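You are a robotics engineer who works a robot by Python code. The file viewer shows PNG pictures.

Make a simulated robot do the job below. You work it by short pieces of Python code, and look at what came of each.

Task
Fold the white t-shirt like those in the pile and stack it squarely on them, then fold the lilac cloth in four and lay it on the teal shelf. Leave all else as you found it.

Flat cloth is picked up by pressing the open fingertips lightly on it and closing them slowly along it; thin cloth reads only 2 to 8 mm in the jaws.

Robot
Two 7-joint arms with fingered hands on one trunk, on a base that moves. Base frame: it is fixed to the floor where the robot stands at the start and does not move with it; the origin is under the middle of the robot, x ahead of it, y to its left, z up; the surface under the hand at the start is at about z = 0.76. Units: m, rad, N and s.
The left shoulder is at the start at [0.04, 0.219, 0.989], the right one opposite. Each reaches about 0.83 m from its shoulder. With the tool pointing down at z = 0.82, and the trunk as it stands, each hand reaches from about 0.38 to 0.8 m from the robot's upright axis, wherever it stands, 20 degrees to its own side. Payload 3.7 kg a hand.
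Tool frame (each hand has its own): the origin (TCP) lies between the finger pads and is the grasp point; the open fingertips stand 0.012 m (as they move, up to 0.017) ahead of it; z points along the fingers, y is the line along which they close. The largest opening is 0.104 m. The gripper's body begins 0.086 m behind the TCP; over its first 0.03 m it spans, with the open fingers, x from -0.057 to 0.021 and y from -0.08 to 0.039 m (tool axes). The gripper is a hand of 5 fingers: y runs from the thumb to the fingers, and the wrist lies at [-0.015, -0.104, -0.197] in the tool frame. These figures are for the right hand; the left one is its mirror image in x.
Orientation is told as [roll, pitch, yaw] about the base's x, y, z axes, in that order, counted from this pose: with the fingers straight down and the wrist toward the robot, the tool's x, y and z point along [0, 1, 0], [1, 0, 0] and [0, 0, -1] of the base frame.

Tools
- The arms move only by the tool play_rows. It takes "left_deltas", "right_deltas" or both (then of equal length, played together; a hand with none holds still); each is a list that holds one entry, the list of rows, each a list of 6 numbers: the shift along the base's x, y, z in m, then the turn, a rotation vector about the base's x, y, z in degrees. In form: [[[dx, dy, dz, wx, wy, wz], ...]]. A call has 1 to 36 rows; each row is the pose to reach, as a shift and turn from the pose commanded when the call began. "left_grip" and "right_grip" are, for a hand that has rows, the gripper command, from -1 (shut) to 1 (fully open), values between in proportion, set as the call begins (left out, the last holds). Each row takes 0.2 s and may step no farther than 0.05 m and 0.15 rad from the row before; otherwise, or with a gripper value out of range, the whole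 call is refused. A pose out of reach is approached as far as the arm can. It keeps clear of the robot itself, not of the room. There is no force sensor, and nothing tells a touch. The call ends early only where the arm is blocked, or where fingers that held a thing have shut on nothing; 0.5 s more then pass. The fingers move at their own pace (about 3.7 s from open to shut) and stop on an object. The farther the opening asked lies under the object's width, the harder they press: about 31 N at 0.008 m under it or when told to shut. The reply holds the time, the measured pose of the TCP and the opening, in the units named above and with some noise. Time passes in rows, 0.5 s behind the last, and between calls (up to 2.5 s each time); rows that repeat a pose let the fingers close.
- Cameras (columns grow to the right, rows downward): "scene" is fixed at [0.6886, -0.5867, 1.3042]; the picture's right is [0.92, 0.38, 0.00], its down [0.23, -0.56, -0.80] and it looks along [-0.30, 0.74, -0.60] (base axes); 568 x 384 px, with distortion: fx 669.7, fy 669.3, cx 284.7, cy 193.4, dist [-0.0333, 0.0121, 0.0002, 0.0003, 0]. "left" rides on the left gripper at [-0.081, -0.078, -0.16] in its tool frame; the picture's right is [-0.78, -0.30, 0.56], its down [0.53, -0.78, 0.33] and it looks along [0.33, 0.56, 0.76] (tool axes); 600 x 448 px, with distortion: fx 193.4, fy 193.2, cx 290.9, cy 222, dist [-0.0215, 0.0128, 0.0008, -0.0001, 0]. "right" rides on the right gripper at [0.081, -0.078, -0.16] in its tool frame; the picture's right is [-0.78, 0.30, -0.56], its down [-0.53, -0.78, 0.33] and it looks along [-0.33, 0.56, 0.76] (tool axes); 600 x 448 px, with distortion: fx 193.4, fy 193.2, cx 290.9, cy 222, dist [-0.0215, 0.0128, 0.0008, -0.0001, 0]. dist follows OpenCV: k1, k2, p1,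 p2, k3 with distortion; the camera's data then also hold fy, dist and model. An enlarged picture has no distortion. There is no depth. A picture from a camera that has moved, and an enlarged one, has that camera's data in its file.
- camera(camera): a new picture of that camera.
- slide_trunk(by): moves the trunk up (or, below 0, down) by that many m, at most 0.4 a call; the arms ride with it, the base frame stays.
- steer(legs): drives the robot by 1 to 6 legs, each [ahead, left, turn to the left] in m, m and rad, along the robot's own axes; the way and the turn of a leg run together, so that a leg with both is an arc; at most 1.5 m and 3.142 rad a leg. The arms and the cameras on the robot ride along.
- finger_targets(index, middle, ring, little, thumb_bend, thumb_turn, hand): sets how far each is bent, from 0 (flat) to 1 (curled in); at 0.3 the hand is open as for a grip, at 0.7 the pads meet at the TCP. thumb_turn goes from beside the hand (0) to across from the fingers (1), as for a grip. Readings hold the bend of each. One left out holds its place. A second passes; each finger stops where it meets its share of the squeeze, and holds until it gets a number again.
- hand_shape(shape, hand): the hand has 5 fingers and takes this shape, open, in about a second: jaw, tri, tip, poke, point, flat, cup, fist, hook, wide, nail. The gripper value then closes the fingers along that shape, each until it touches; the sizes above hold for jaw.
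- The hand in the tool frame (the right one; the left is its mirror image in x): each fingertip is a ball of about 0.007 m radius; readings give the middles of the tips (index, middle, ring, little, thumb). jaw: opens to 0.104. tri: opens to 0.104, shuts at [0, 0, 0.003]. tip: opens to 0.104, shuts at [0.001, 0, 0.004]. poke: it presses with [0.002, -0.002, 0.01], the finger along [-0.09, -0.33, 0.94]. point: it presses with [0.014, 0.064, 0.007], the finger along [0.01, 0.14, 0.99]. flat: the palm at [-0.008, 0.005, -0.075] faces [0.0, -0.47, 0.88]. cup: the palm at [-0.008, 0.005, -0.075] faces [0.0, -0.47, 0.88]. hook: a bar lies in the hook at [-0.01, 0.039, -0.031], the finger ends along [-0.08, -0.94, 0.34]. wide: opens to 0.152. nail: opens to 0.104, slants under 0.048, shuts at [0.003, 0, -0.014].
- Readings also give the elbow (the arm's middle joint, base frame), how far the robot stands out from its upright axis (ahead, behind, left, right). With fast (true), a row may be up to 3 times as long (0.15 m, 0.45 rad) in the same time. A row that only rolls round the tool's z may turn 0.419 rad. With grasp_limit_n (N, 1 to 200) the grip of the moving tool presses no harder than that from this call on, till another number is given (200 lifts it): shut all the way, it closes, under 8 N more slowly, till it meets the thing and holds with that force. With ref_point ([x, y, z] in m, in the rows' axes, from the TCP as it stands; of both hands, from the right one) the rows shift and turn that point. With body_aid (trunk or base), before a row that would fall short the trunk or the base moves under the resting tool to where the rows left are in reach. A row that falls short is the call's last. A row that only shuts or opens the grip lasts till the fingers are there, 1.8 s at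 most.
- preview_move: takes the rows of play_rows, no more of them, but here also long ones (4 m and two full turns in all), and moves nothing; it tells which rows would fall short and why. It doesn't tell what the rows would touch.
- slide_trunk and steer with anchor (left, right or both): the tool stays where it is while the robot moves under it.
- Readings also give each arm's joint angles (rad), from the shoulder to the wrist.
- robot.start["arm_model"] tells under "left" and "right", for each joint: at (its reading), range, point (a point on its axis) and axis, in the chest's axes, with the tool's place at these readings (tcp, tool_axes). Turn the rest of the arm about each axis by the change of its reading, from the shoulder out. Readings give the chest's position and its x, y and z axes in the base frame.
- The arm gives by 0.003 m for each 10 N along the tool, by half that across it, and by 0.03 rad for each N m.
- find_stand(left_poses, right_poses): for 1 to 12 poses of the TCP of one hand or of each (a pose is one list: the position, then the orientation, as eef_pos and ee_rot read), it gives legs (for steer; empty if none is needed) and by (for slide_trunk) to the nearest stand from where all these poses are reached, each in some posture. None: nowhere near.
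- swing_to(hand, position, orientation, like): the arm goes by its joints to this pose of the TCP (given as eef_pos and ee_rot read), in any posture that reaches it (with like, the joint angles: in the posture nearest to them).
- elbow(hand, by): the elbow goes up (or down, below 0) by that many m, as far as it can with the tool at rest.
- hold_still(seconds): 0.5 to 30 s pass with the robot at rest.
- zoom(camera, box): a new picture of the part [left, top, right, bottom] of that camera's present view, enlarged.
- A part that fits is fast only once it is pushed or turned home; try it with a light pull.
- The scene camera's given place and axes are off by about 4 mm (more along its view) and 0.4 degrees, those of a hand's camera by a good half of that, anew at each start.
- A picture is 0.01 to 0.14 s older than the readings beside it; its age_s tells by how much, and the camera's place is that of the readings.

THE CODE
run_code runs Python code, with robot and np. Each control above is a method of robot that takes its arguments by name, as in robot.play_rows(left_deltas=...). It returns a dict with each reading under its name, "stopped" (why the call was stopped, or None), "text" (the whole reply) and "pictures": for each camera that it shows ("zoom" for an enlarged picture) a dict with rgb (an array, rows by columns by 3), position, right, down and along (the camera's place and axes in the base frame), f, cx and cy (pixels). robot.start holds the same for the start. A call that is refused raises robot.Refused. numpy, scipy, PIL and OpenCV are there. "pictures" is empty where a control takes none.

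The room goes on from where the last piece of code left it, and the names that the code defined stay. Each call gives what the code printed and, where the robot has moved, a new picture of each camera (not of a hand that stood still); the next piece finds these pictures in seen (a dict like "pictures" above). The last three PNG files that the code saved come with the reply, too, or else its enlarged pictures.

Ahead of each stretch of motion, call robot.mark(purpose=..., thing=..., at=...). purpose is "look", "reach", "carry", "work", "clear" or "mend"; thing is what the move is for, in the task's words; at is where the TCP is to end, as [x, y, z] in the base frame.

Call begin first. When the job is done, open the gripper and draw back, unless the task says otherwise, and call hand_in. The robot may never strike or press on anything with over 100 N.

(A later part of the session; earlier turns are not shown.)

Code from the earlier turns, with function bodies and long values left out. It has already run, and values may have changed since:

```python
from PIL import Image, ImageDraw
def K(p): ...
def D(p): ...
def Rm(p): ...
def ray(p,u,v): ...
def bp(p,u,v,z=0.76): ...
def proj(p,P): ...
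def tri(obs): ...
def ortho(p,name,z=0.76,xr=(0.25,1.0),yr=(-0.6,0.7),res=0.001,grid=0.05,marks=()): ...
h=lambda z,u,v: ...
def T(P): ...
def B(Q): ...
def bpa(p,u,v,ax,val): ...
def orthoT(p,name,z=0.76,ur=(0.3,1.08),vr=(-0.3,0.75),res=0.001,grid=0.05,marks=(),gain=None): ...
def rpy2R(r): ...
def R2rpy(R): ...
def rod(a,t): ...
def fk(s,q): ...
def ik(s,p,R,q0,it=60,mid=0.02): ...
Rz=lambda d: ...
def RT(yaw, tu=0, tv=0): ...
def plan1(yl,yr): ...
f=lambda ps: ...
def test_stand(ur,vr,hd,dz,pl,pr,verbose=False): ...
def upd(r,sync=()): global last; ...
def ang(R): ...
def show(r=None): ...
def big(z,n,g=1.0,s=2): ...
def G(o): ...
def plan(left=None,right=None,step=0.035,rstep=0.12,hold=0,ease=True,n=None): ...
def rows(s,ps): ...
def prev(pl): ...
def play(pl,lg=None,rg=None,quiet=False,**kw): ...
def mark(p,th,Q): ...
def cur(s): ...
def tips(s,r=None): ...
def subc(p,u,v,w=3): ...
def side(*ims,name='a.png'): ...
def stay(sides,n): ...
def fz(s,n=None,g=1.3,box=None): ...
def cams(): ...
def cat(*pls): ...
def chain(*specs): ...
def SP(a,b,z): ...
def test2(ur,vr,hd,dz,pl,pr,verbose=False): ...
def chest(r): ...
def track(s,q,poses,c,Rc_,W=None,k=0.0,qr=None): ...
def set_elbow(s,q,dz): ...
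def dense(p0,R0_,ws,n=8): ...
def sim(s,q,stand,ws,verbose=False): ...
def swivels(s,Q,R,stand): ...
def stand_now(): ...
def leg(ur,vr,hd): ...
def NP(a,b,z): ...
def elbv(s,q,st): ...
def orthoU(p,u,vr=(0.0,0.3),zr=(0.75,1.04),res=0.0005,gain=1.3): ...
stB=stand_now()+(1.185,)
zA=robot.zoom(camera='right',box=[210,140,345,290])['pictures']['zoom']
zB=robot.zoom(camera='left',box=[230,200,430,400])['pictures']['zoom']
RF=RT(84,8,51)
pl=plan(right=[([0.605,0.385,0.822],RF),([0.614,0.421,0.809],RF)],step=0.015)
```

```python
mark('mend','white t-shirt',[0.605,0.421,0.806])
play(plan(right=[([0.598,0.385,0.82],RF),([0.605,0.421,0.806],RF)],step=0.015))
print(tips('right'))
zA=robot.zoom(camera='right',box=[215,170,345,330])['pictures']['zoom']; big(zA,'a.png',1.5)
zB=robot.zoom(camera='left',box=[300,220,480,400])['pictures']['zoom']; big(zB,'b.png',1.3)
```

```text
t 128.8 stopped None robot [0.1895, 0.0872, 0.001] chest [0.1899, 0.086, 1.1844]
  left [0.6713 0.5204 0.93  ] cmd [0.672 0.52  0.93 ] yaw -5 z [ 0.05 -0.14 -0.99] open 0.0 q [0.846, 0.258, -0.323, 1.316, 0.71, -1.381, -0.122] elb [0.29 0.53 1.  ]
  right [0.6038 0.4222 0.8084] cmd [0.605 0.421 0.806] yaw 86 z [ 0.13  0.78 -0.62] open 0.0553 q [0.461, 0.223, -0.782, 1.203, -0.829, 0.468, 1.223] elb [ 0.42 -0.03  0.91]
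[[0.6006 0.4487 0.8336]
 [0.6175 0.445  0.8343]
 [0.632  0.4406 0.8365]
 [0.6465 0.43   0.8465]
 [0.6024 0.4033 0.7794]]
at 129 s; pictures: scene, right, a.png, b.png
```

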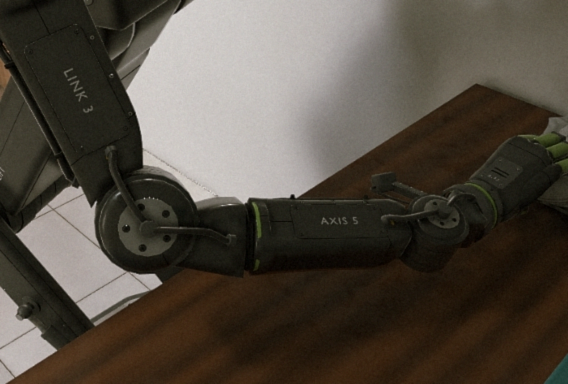

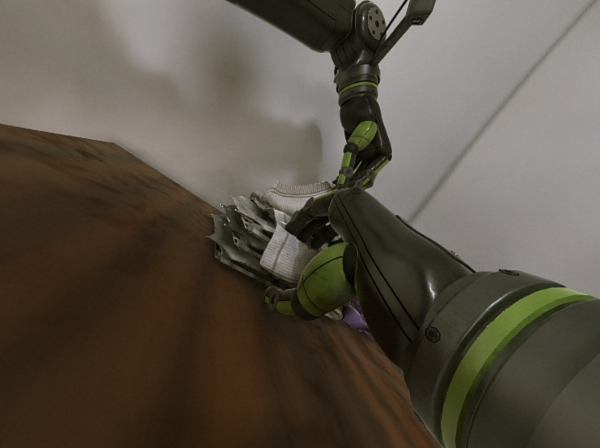

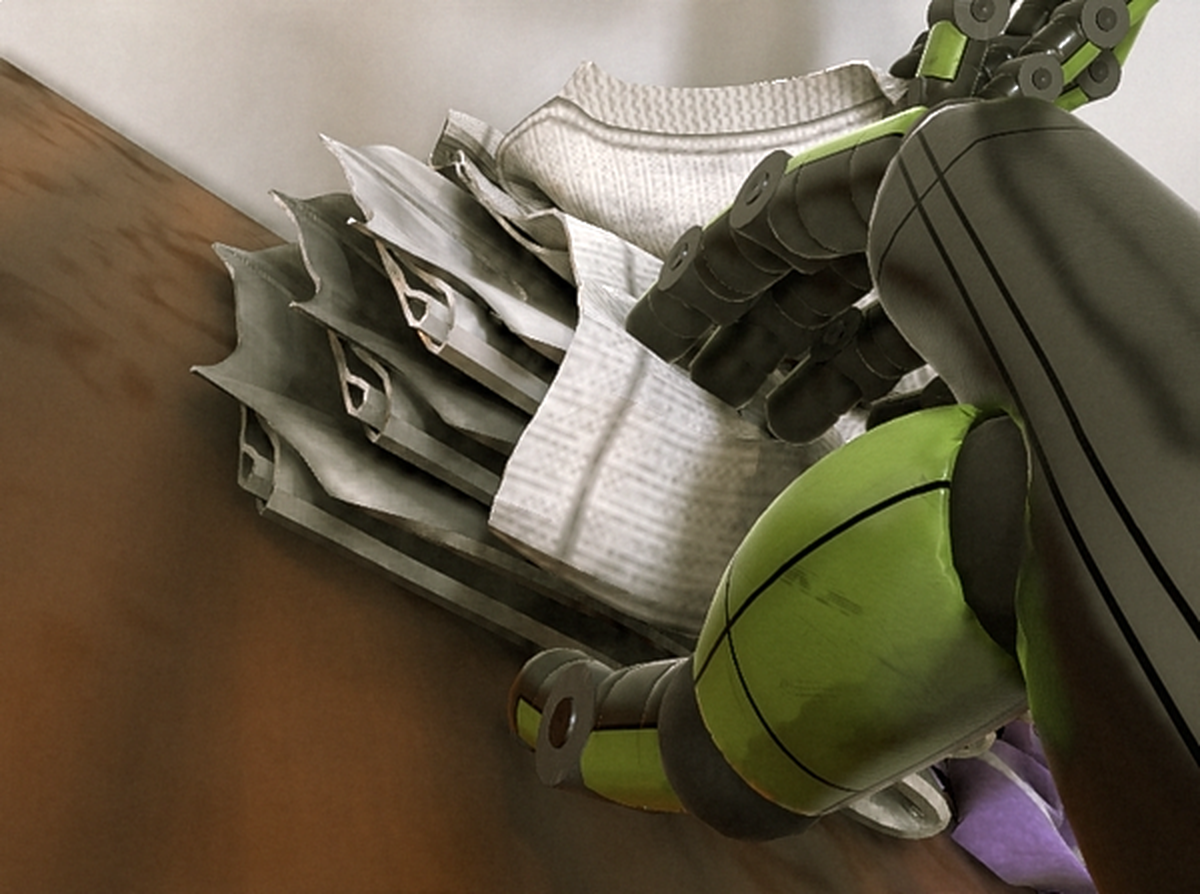

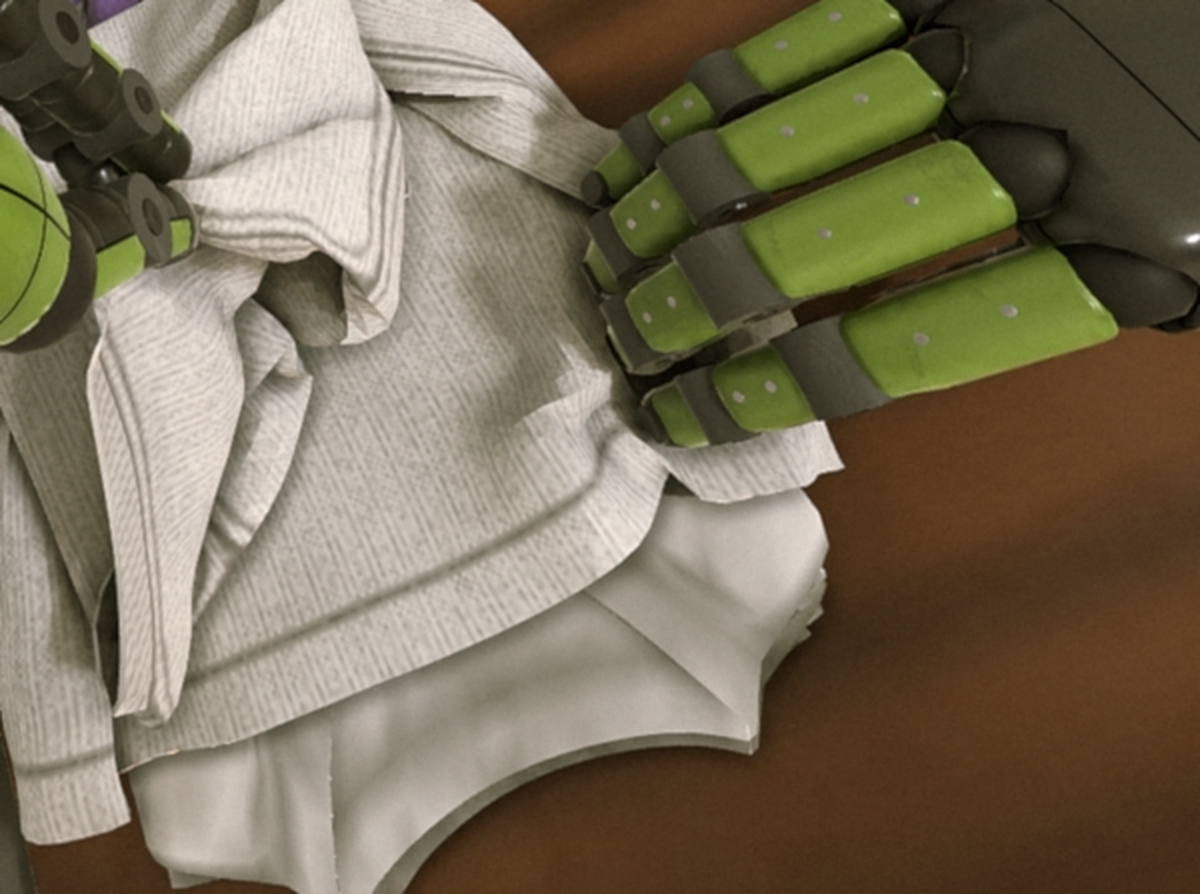

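```python
mark('mend','white t-shirt',[0.607,0.456,0.8075])
pl=chain(dict(right=[([0.606,0.424,0.808],None)],n=4,ease=False),dict(right=[([0.609,0.456,0.8075],None)],n=4,ease=False))
play(pl,rg=G(0.075))
print(tips('right'))
zA=robot.zoom(camera='right',box=[215,170,345,330])['pictures']['zoom']; big(zA,'a.png',1.5)
```

```text
t 131.2 stopped None robot [0.1895, 0.0872, 0.001] chest [0.1901, 0.0864, 1.1844]
  left [0.6713 0.5207 0.9301] cmd [0.672 0.52  0.93 ] yaw -5 z [ 0.05 -0.14 -0.99] open 0.0 q [0.846, 0.258, -0.323, 1.316, 0.71, -1.382, -0.12] elb [0.29 0.53 1.  ]
  right [0.6078 0.4567 0.8097] cmd [0.609  0.456  0.8075] yaw 86 z [ 0.12  0.77 -0.62] open 0.0759 q [0.529, 0.133, -0.801, 1.08, -0.831, 0.471, 1.21] elb [0.43 0.   0.92]
[[0.6044 0.489  0.8415]
 [0.6211 0.4864 0.8433]
 [0.6376 0.4814 0.8459]
 [0.651  0.4693 0.8555]
 [0.6061 0.43   0.7716]]
at 131 s; pictures: scene, right, a.png
```

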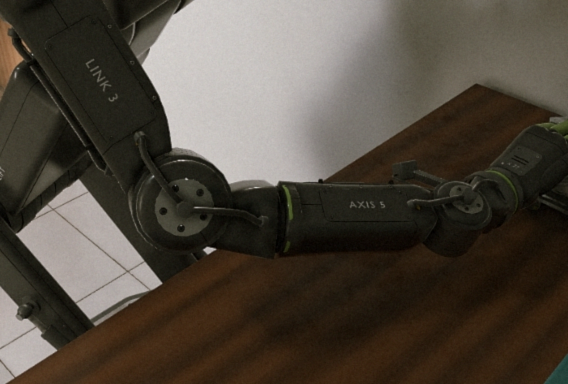

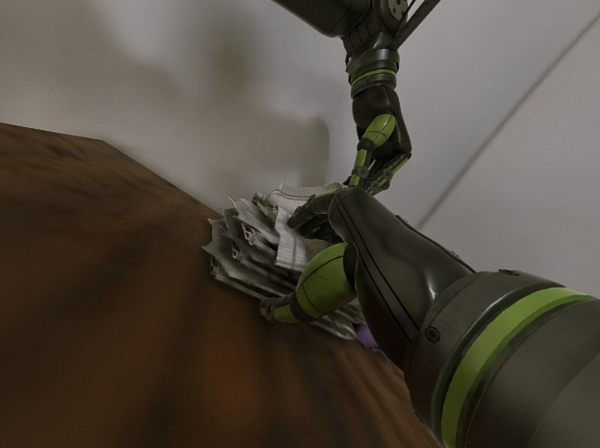

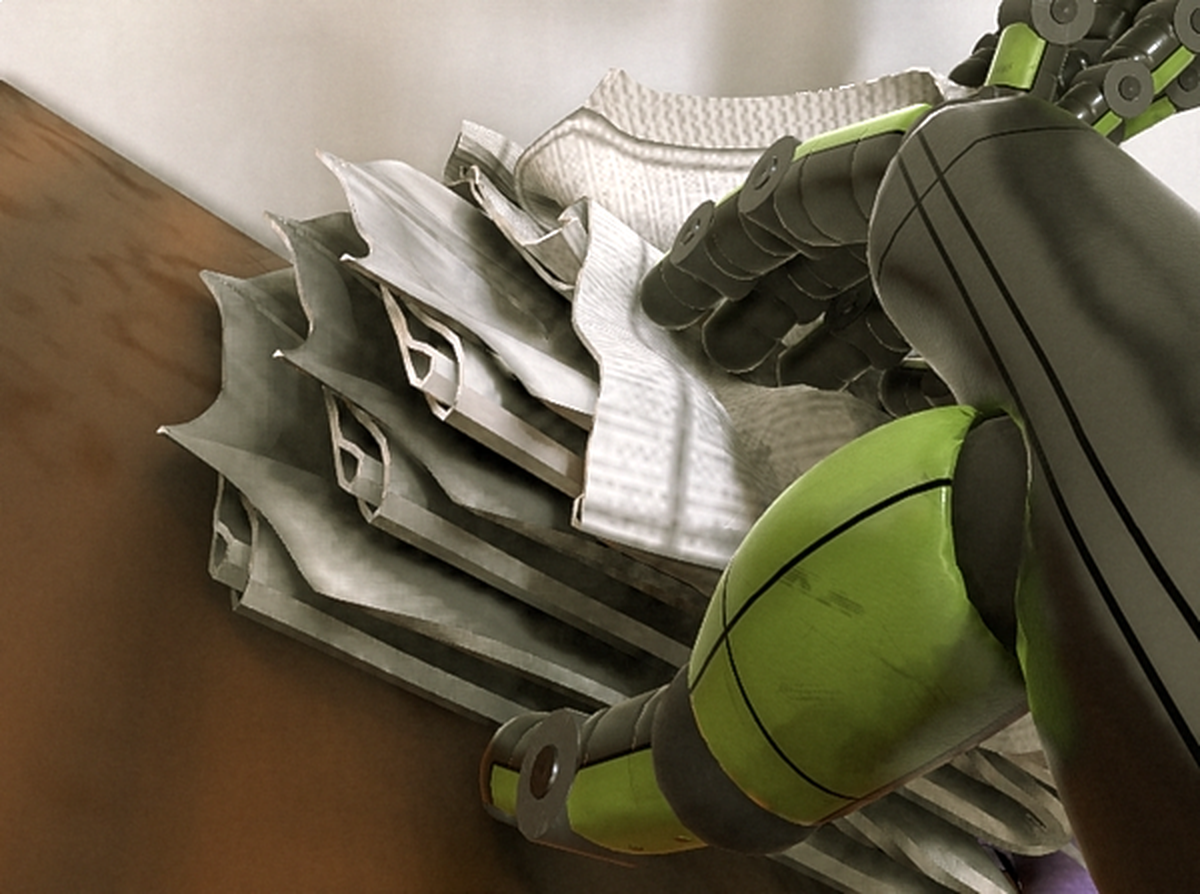

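```python
for q in ((578,528),(583,498),(598,368),(574,325),(585,205),(545,238)):
    print(q,bpa(*h(zA,*q),0,0.586),bpa(*h(zA,*q),0,0.592))
print('pile top corner',bpa(*h(zA,442,415),0,0.566))
zB=robot.zoom(camera='left',box=[300,220,480,400])['pictures']['zoom']; big(zB,'b.png',1.3)
```

```text
(578, 528) [0.586  0.429  0.8056] [0.592  0.4391 0.8027]
(583, 498) [0.586  0.4332 0.8088] [0.592  0.4436 0.8061]
(598, 368) [0.586  0.4561 0.8232] [0.592  0.4683 0.8216]
(574, 325) [0.586  0.475  0.8248] [0.592  0.4886 0.8233]
(585, 205) [0.586  0.5088 0.8434] [0.592  0.5249 0.8433]
(545, 238) [0.586  0.5162 0.8323] [0.592  0.5328 0.8314]
pile top corner [0.566  0.4489 0.8044]
at 132 s; pictures: b.png
```

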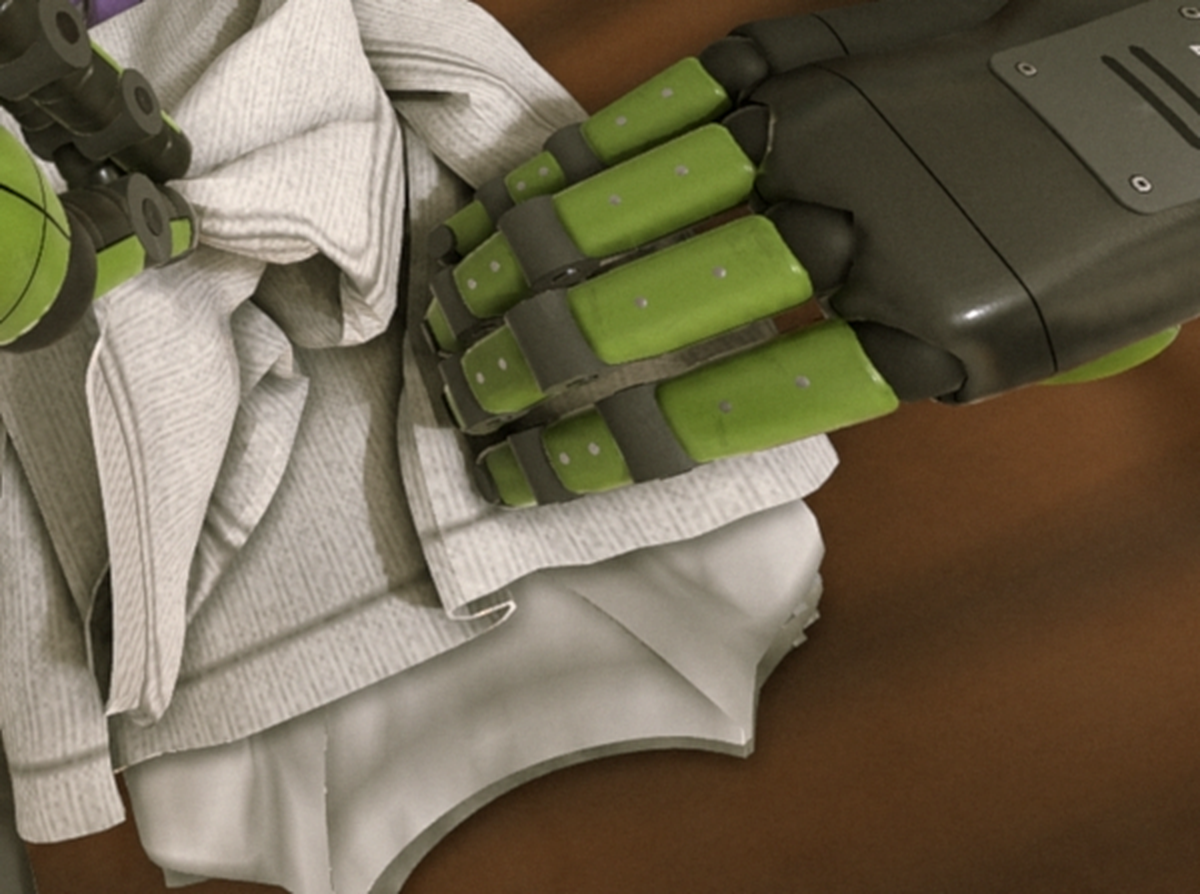

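```python
pts=[(0.456,0.8075),(0.447,0.8145),(0.4335,0.818),(0.424,0.819)]
xs=[0,4.5,8.5,13]
ps=[(B([0.606,np.interp(i,xs,[p[0] for p in pts]),np.interp(i,xs,[p[1] for p in pts])]),RF) for i in range(1,17)]
mark('mend','white t-shirt',[0.606,0.424,0.819])
play({'right':ps},rg=-1)
print(last['right_bend'],tips('right'))
zA=robot.zoom(camera='right',box=[215,170,345,330])['pictures']['zoom']; big(zA,'a.png',1.5)
zB=robot.zoom(camera='left',box=[300,220,480,400])['pictures']['zoom']; big(zB,'b.png',1.3)
```

```text
t 136.0 stopped None robot [0.1895, 0.0872, 0.001] chest [0.1903, 0.0865, 1.1844]
  left [0.6713 0.5207 0.93  ] cmd [0.672 0.52  0.93 ] yaw -5 z [ 0.05 -0.14 -0.99] open 0.0 q [0.846, 0.258, -0.323, 1.316, 0.71, -1.382, -0.12] elb [0.29 0.53 1.  ]
  right [0.6045 0.4254 0.8208] cmd [0.606 0.424 0.819] yaw 86 z [ 0.12  0.78 -0.62] open 0.0241 q [0.489, 0.246, -0.82, 1.237, -0.826, 0.438, 1.269] elb [ 0.43 -0.04  0.92]
[0.59, 0.6, 0.72, 0.72, 0.59, 1.0] [[0.6    0.4421 0.8349]
 [0.6169 0.4399 0.8333]
 [0.6319 0.4227 0.8208]
 [0.6447 0.4114 0.8306]
 [0.6035 0.4133 0.8014]]
at 137 s; pictures: scene, right, a.png, b.png
```

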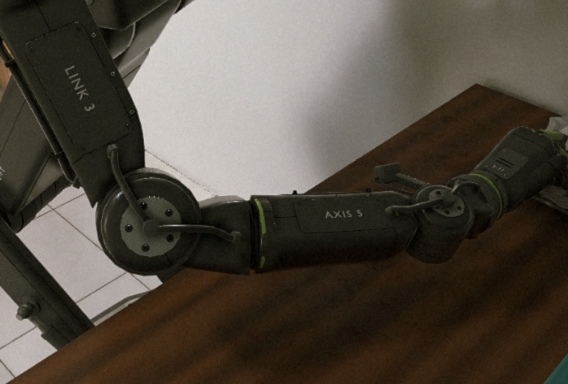

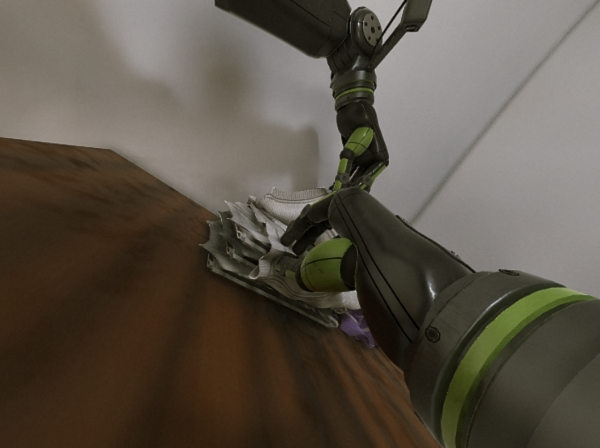

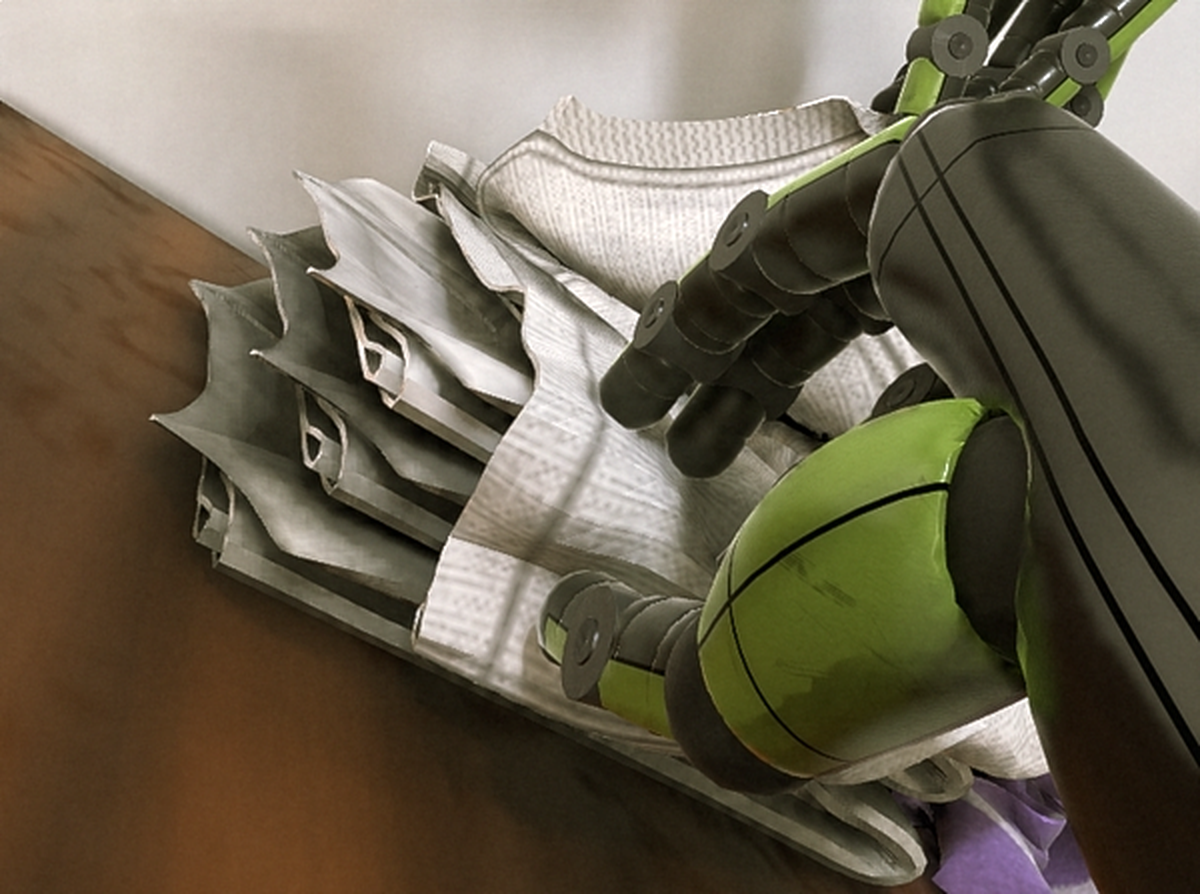

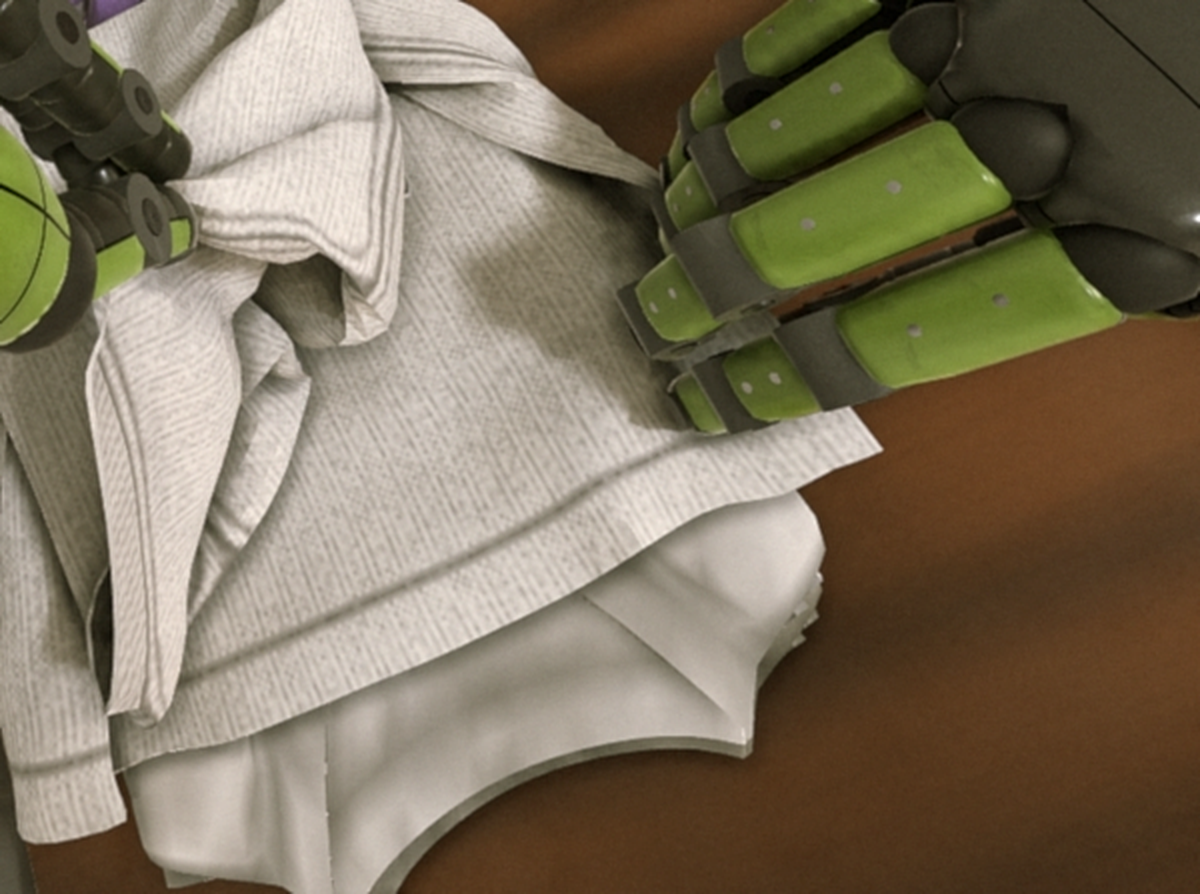

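```python
mark('mend','white t-shirt',[0.607,0.46,0.8105])
pl=chain(dict(right=[([0.606,0.418,0.822],None)],n=5,ease=False),dict(right=[([0.606,0.422,0.8105],None)],n=7,ease=False),dict(right=[([0.607,0.461,0.8105],None)],n=4,ease=False))
play(pl,rg=G(0.087))
print(tips('right'))
zA=robot.zoom(camera='right',box=[215,170,345,330])['pictures']['zoom']; big(zA,'a.png',1.5)
```

```text
t 140.9 stopped None robot [0.1895, 0.0872, 0.001] chest [0.1896, 0.0862, 1.1845]
  left [0.6711 0.5203 0.9301] cmd [0.672 0.52  0.93 ] yaw -5 z [ 0.05 -0.14 -0.99] open 0.0 q [0.846, 0.258, -0.323, 1.314, 0.71, -1.381, -0.122] elb [0.29 0.53 1.  ]
  right [0.6064 0.4614 0.8142] cmd [0.607  0.461  0.8105] yaw 86 z [ 0.12  0.77 -0.62] open 0.0892 q [0.543, 0.133, -0.822, 1.086, -0.82, 0.452, 1.216] elb [0.43 0.   0.92]
[[0.6032 0.4968 0.8512]
 [0.6203 0.4949 0.8517]
 [0.6364 0.4897 0.8555]
 [0.6485 0.4746 0.8627]
 [0.6043 0.432  0.7733]]
at 141 s; pictures: scene, right, a.png
```

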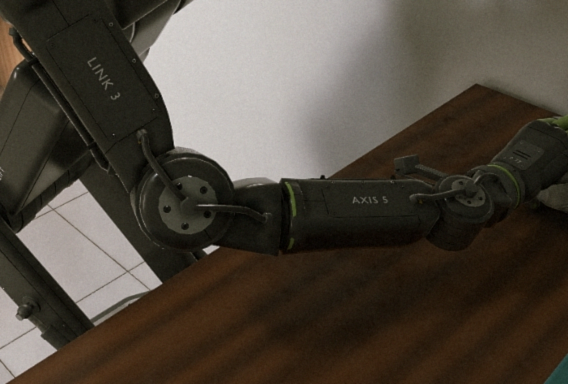

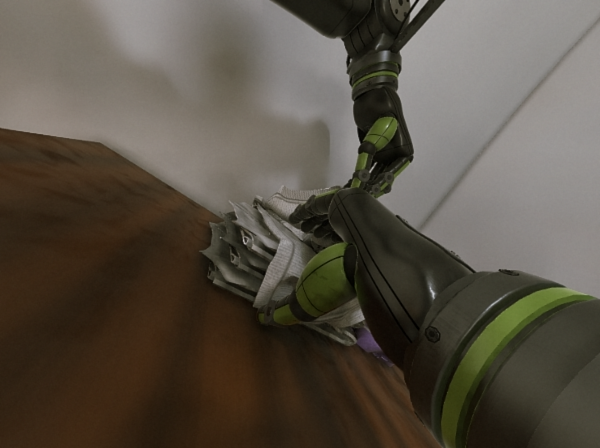

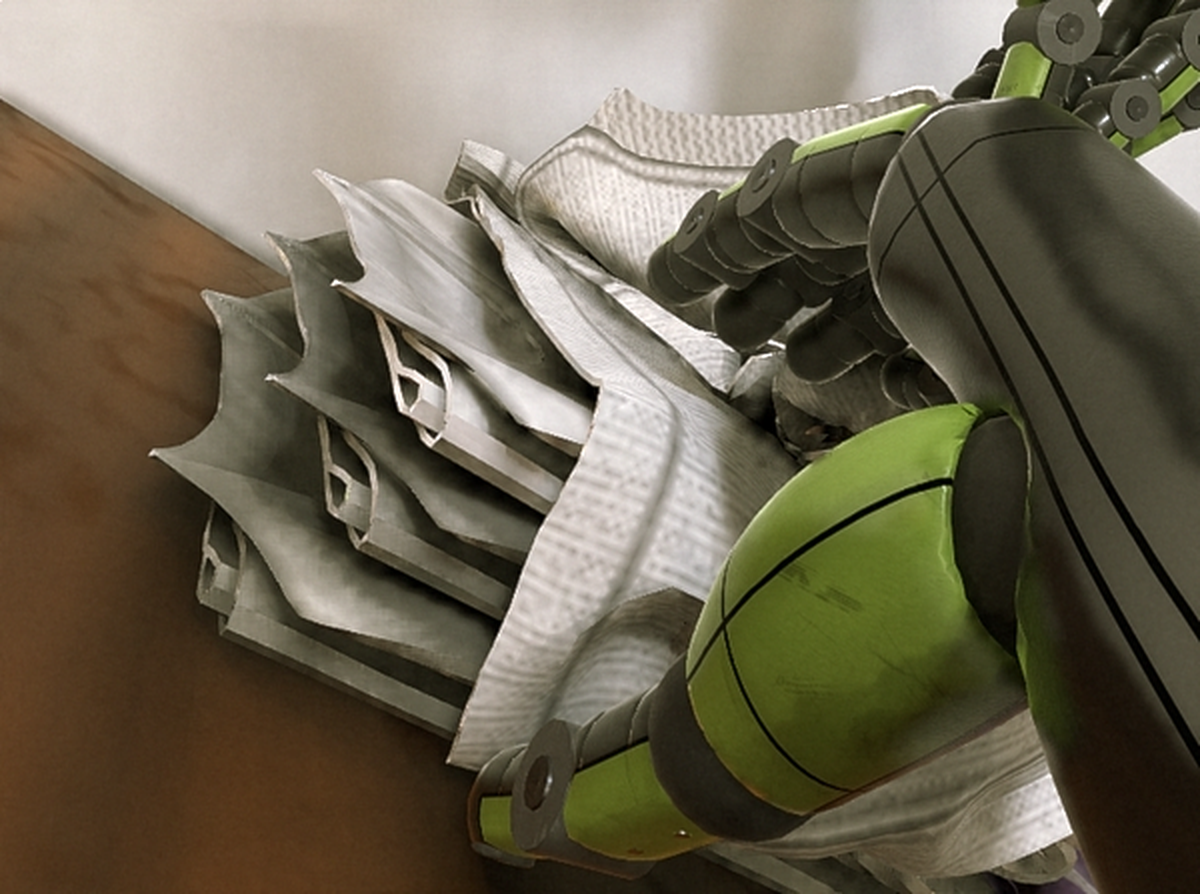

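```python
mark('mend','white t-shirt',[0.606,0.457,0.832])
play(plan(right=[([0.607,0.468,0.8125],None)],n=2,ease=False),quiet=True); print(tips('right')[4],T(last['right_eef_pos']))
play(plan(right=[([0.607,0.456,0.831],None)],n=8,ease=False),rg=G(0.046))
print(tips('right'))
zA=robot.zoom(camera='right',box=[215,170,345,330])['pictures']['zoom']; big(zA,'a.png',1.5)
```

```text
[0.6045 0.4375 0.7722] [0.6066 0.4686 0.8147]
t 143.9 stopped None robot [0.1895, 0.0872, 0.001] chest [0.1908, 0.0867, 1.1844]
  left [0.6715 0.5209 0.9299] cmd [0.672 0.52  0.93 ] yaw -5 z [ 0.05 -0.14 -0.99] open 0.0 q [0.846, 0.258, -0.321, 1.319, 0.71, -1.382, -0.12] elb [0.29 0.53 1.  ]
  right [0.6064 0.4578 0.8309] cmd [0.607 0.456 0.831] yaw 86 z [ 0.12  0.78 -0.62] open 0.0448 q [0.557, 0.182, -0.864, 1.175, -0.826, 0.398, 1.283] elb [ 0.44 -0.01  0.93]
[[0.6023 0.4804 0.8521]
 [0.6195 0.4775 0.8521]
 [0.636  0.4736 0.8549]
 [0.6495 0.4634 0.8662]
 [0.6048 0.4408 0.8043]]
at 144 s; pictures: scene, right, a.png
```

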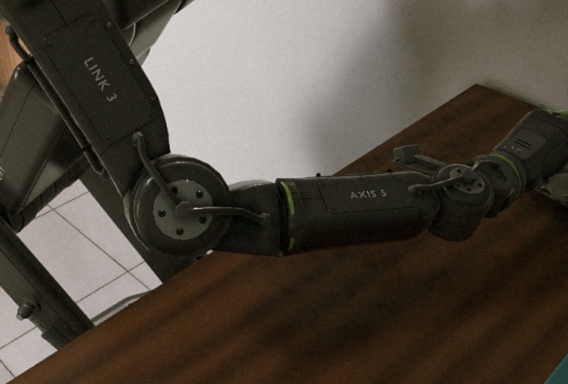

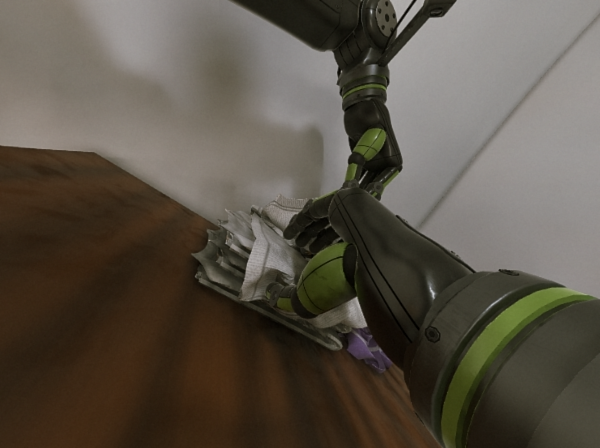

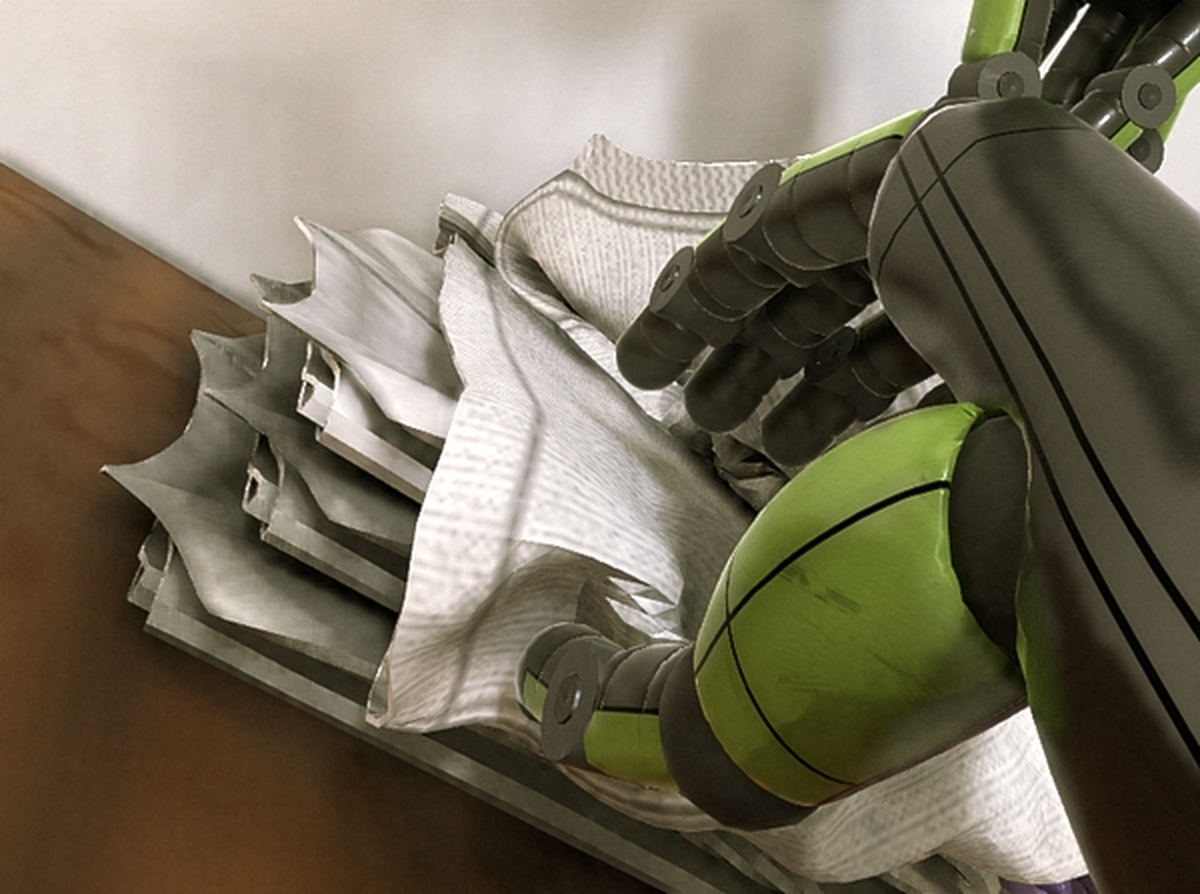

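```python
def over(z,pts,n,g=1.4):
    I=Image.fromarray((z['rgb']*g).clip(0,255).astype(np.uint8)).resize((z['rgb'].shape[1]*2,z['rgb'].shape[0]*2),Image.LANCZOS); dr=ImageDraw.Draw(I)
    for u_,v_ in proj(z,B(np.array(pts))): dr.ellipse([2*u_-5,2*v_-5,2*u_+6,2*v_+6],outline=(255,0,0),width=2)
    I.save(n)
PILE=[[0.5475,0.4791,0.8083],[0.5416,0.4818,0.7663],[0.5605,0.4486,0.762],[0.567,0.4469,0.8037],[0.5698,0.4509,0.7831],[0.546,0.58,0.8083]]
over(zA,PILE,'a.png')
zB=robot.zoom(camera='left',box=[260,220,480,420])['pictures']['zoom']; over(zB,PILE,'b.png',1.3)
```

```text
at 144 s; pictures: a.png, b.png
```

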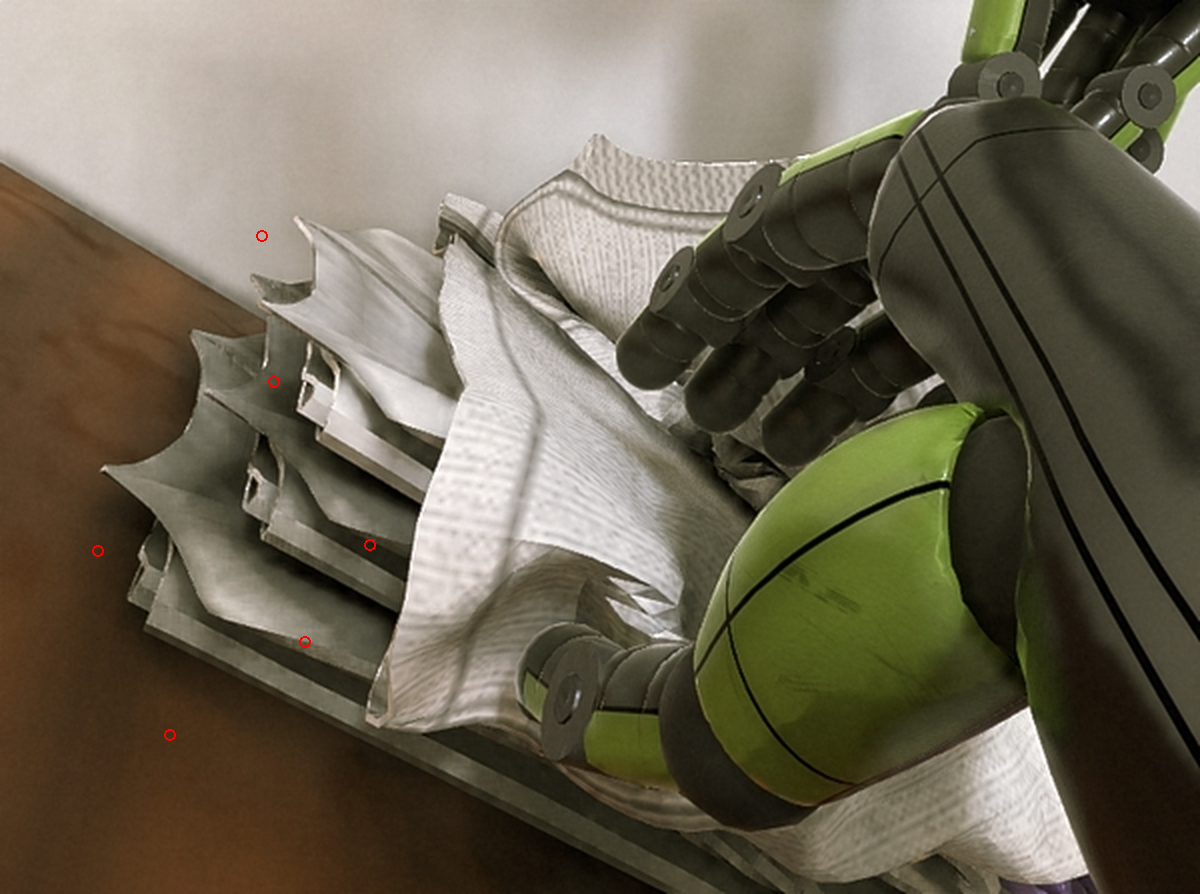

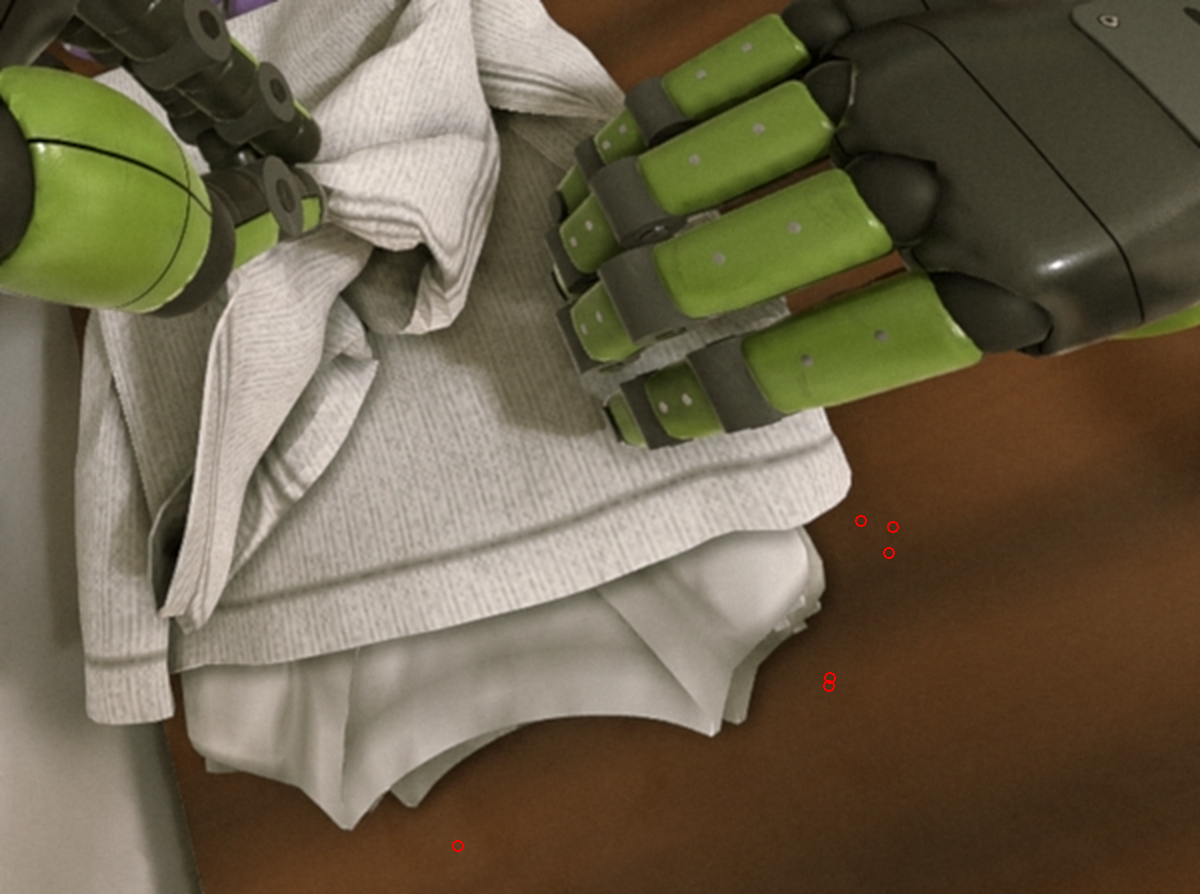

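```python
for k,o in {'top tip R':[h(zA,257,305),h(zB,716,735)],'top tip L':[h(zA,297,218),h(zB,348,829)],'bot tip R':[h(zA,103,469),h(zB,742,722)],'bot tip L':[h(zA,192,332),h(zB,413,806)],'bot hem':[h(zA,146,627),h(zB,820,607)],'hem corner':[h(zA,368,718),h(zB,840,500)],'hemL':[h(zA,446,195),h(zB,92,718)]}.items():
    X,e=tri(o); print(k,T(X),np.round(e,4))
```

```text
top tip R [0.5446 0.5091 0.8103] [0.0019 0.0019]
top tip L [0.556  0.606  0.8124] [0.0016 0.0016]
bot tip R [0.5399 0.507  0.7678] [0.002 0.002]
bot tip L [0.5517 0.6041 0.7698] [0.0016 0.0016]
bot hem [0.5551 0.4727 0.762 ] [0.0012 0.0012]
hem corner [0.5803 0.4494 0.7778] [0.0054 0.0054]
hemL [0.6002 0.6594 0.8382] [0.0023 0.0023]
at 144 s; pictures: none, as the robot has not moved
```

```python
mark('mend','white t-shirt',[0.606,0.449,0.829])
play(plan(right=[([0.606,0.449,0.828],None)],n=7,ease=False,hold=3),rg=-1)
print(last['right_bend'],tips('right'))
zA=robot.zoom(camera='right',box=[190,170,345,330])['pictures']['zoom']; big(zA,'a.png',1.5)
zB=robot.zoom(camera='left',box=[260,220,480,420])['pictures']['zoom']; big(zB,'b.png',1.3)
```

```text
t 146.5 stopped None robot [0.1895, 0.0872, 0.001] chest [0.1901, 0.086, 1.1845]
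  left [0.6716 0.5204 0.9299] cmd [0.672 0.52  0.93 ] yaw -5 z [ 0.05 -0.14 -0.99] open 0.0 q [0.846, 0.258, -0.323, 1.314, 0.71, -1.381, -0.122] elb [0.29 0.53 1.  ]
  right [0.6054 0.4499 0.8309] cmd [0.606 0.449 0.828] yaw 86 z [ 0.12  0.78 -0.62] open 0.0 q [0.541, 0.199, -0.855, 1.196, -0.82, 0.405, 1.278] elb [ 0.44 -0.02  0.92]
[0.67, 0.71, 0.72, 0.72, 0.7, 1.0] [[0.5987 0.4577 0.8314]
 [0.6191 0.4528 0.8308]
 [0.633  0.4453 0.8327]
 [0.6464 0.435  0.8416]
 [0.6056 0.4481 0.8226]]
at 147 s; pictures: scene, right, a.png, b.png
```

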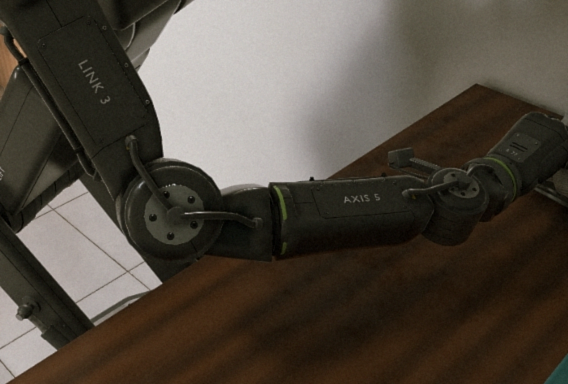

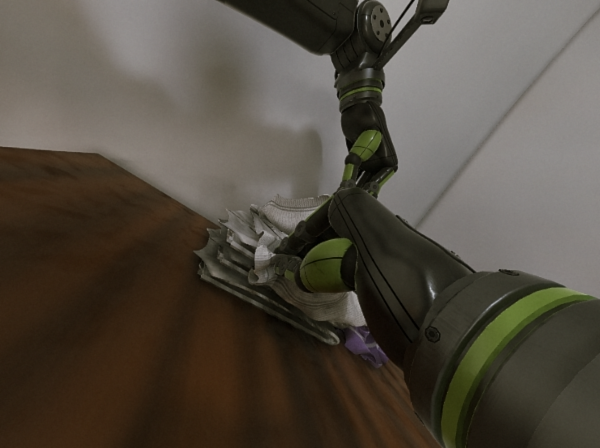

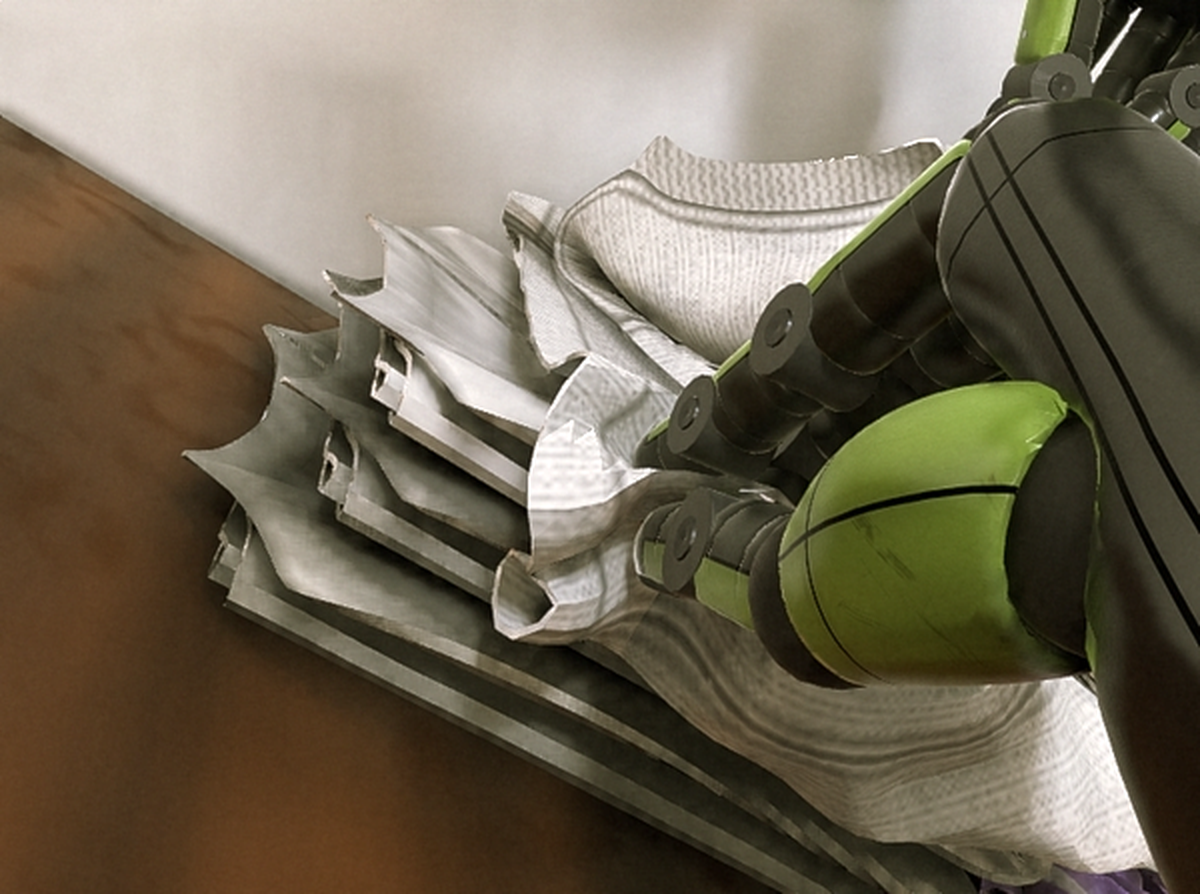

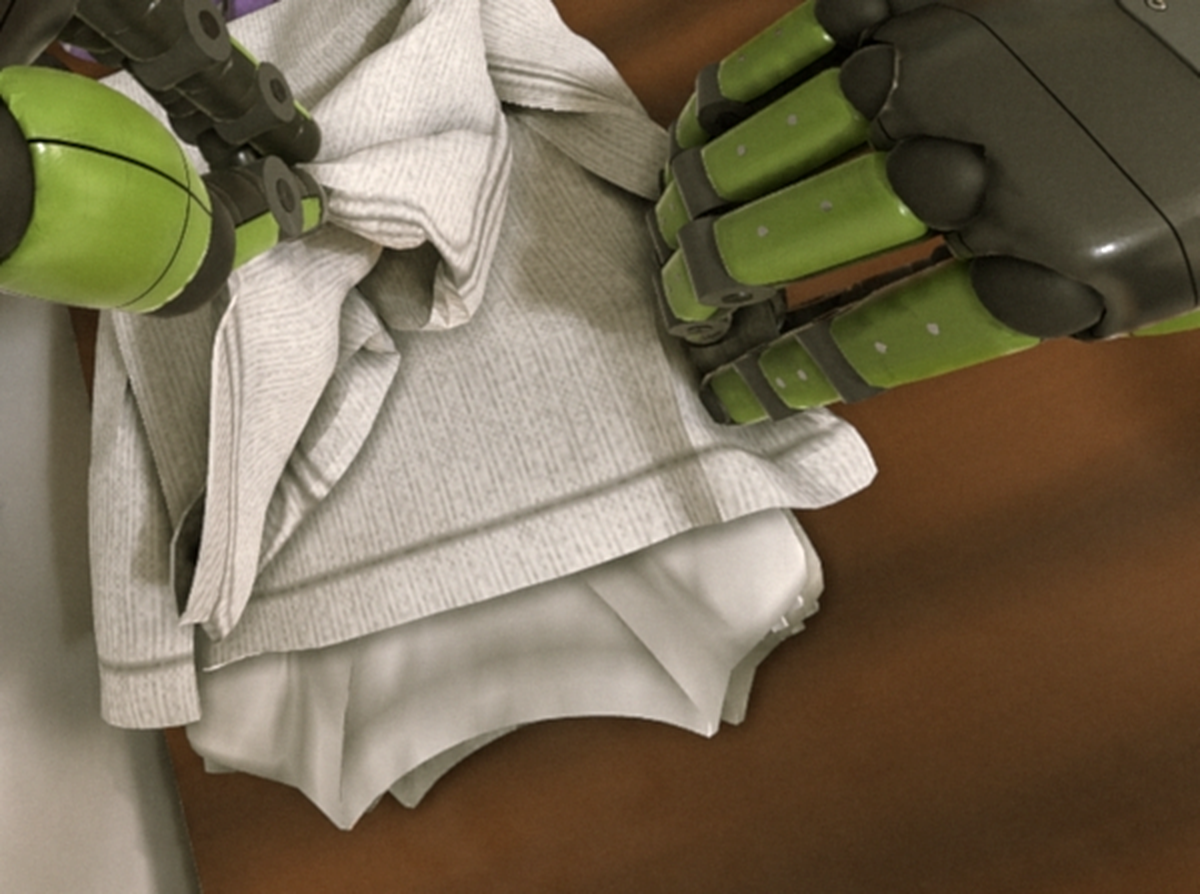

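```python
wr=[([0.598,0.437,0.843],RT(84,10,50)),([0.592,0.462,0.864],RT(82,18,46)),([0.596,0.497,0.853],RT(80,22,42))]
pl=plan(right=wr,step=0.012)
t=prev(pl)
if 'every row' in t:
    mark('mend','white t-shirt',wr[-1][0]); play(pl)
    zA=robot.zoom(camera='right',box=[170,170,345,350])['pictures']['zoom']; big(zA,'a.png',1.5)
    zB=robot.zoom(camera='left',box=[260,190,480,420])['pictures']['zoom']; big(zB,'b.png',1.3)
```

```text
PREVIEW 9 rows: every row is in reach
right fingertips at the last pose, as now bent (base frame): [[0.738, 0.247, 0.851], [0.752, 0.233, 0.855], [0.76, 0.221, 0.859], [0.765, 0.206, 0.872], [0.739, 0.235, 0.845]]
t 153.1 stopped None robot [0.1895, 0.0872, 0.001] chest [0.1909, 0.0868, 1.1849]
  left [0.6714 0.5211 0.9298] cmd [0.672 0.52  0.93 ] yaw -5 z [ 0.05 -0.14 -0.99] open 0.0 q [0.845, 0.258, -0.321, 1.319, 0.71, -1.382, -0.12] elb [0.29 0.53 1.  ]
  right [0.5951 0.4977 0.8526] cmd [0.596 0.497 0.853] yaw 88 z [ 0.34  0.65 -0.68] open 0.0 q [0.829, 0.218, -1.374, 1.337, -0.85, -0.216, 1.511] elb [0.5  0.   0.98]
at 153 s; pictures: scene, right, a.png, b.png
```

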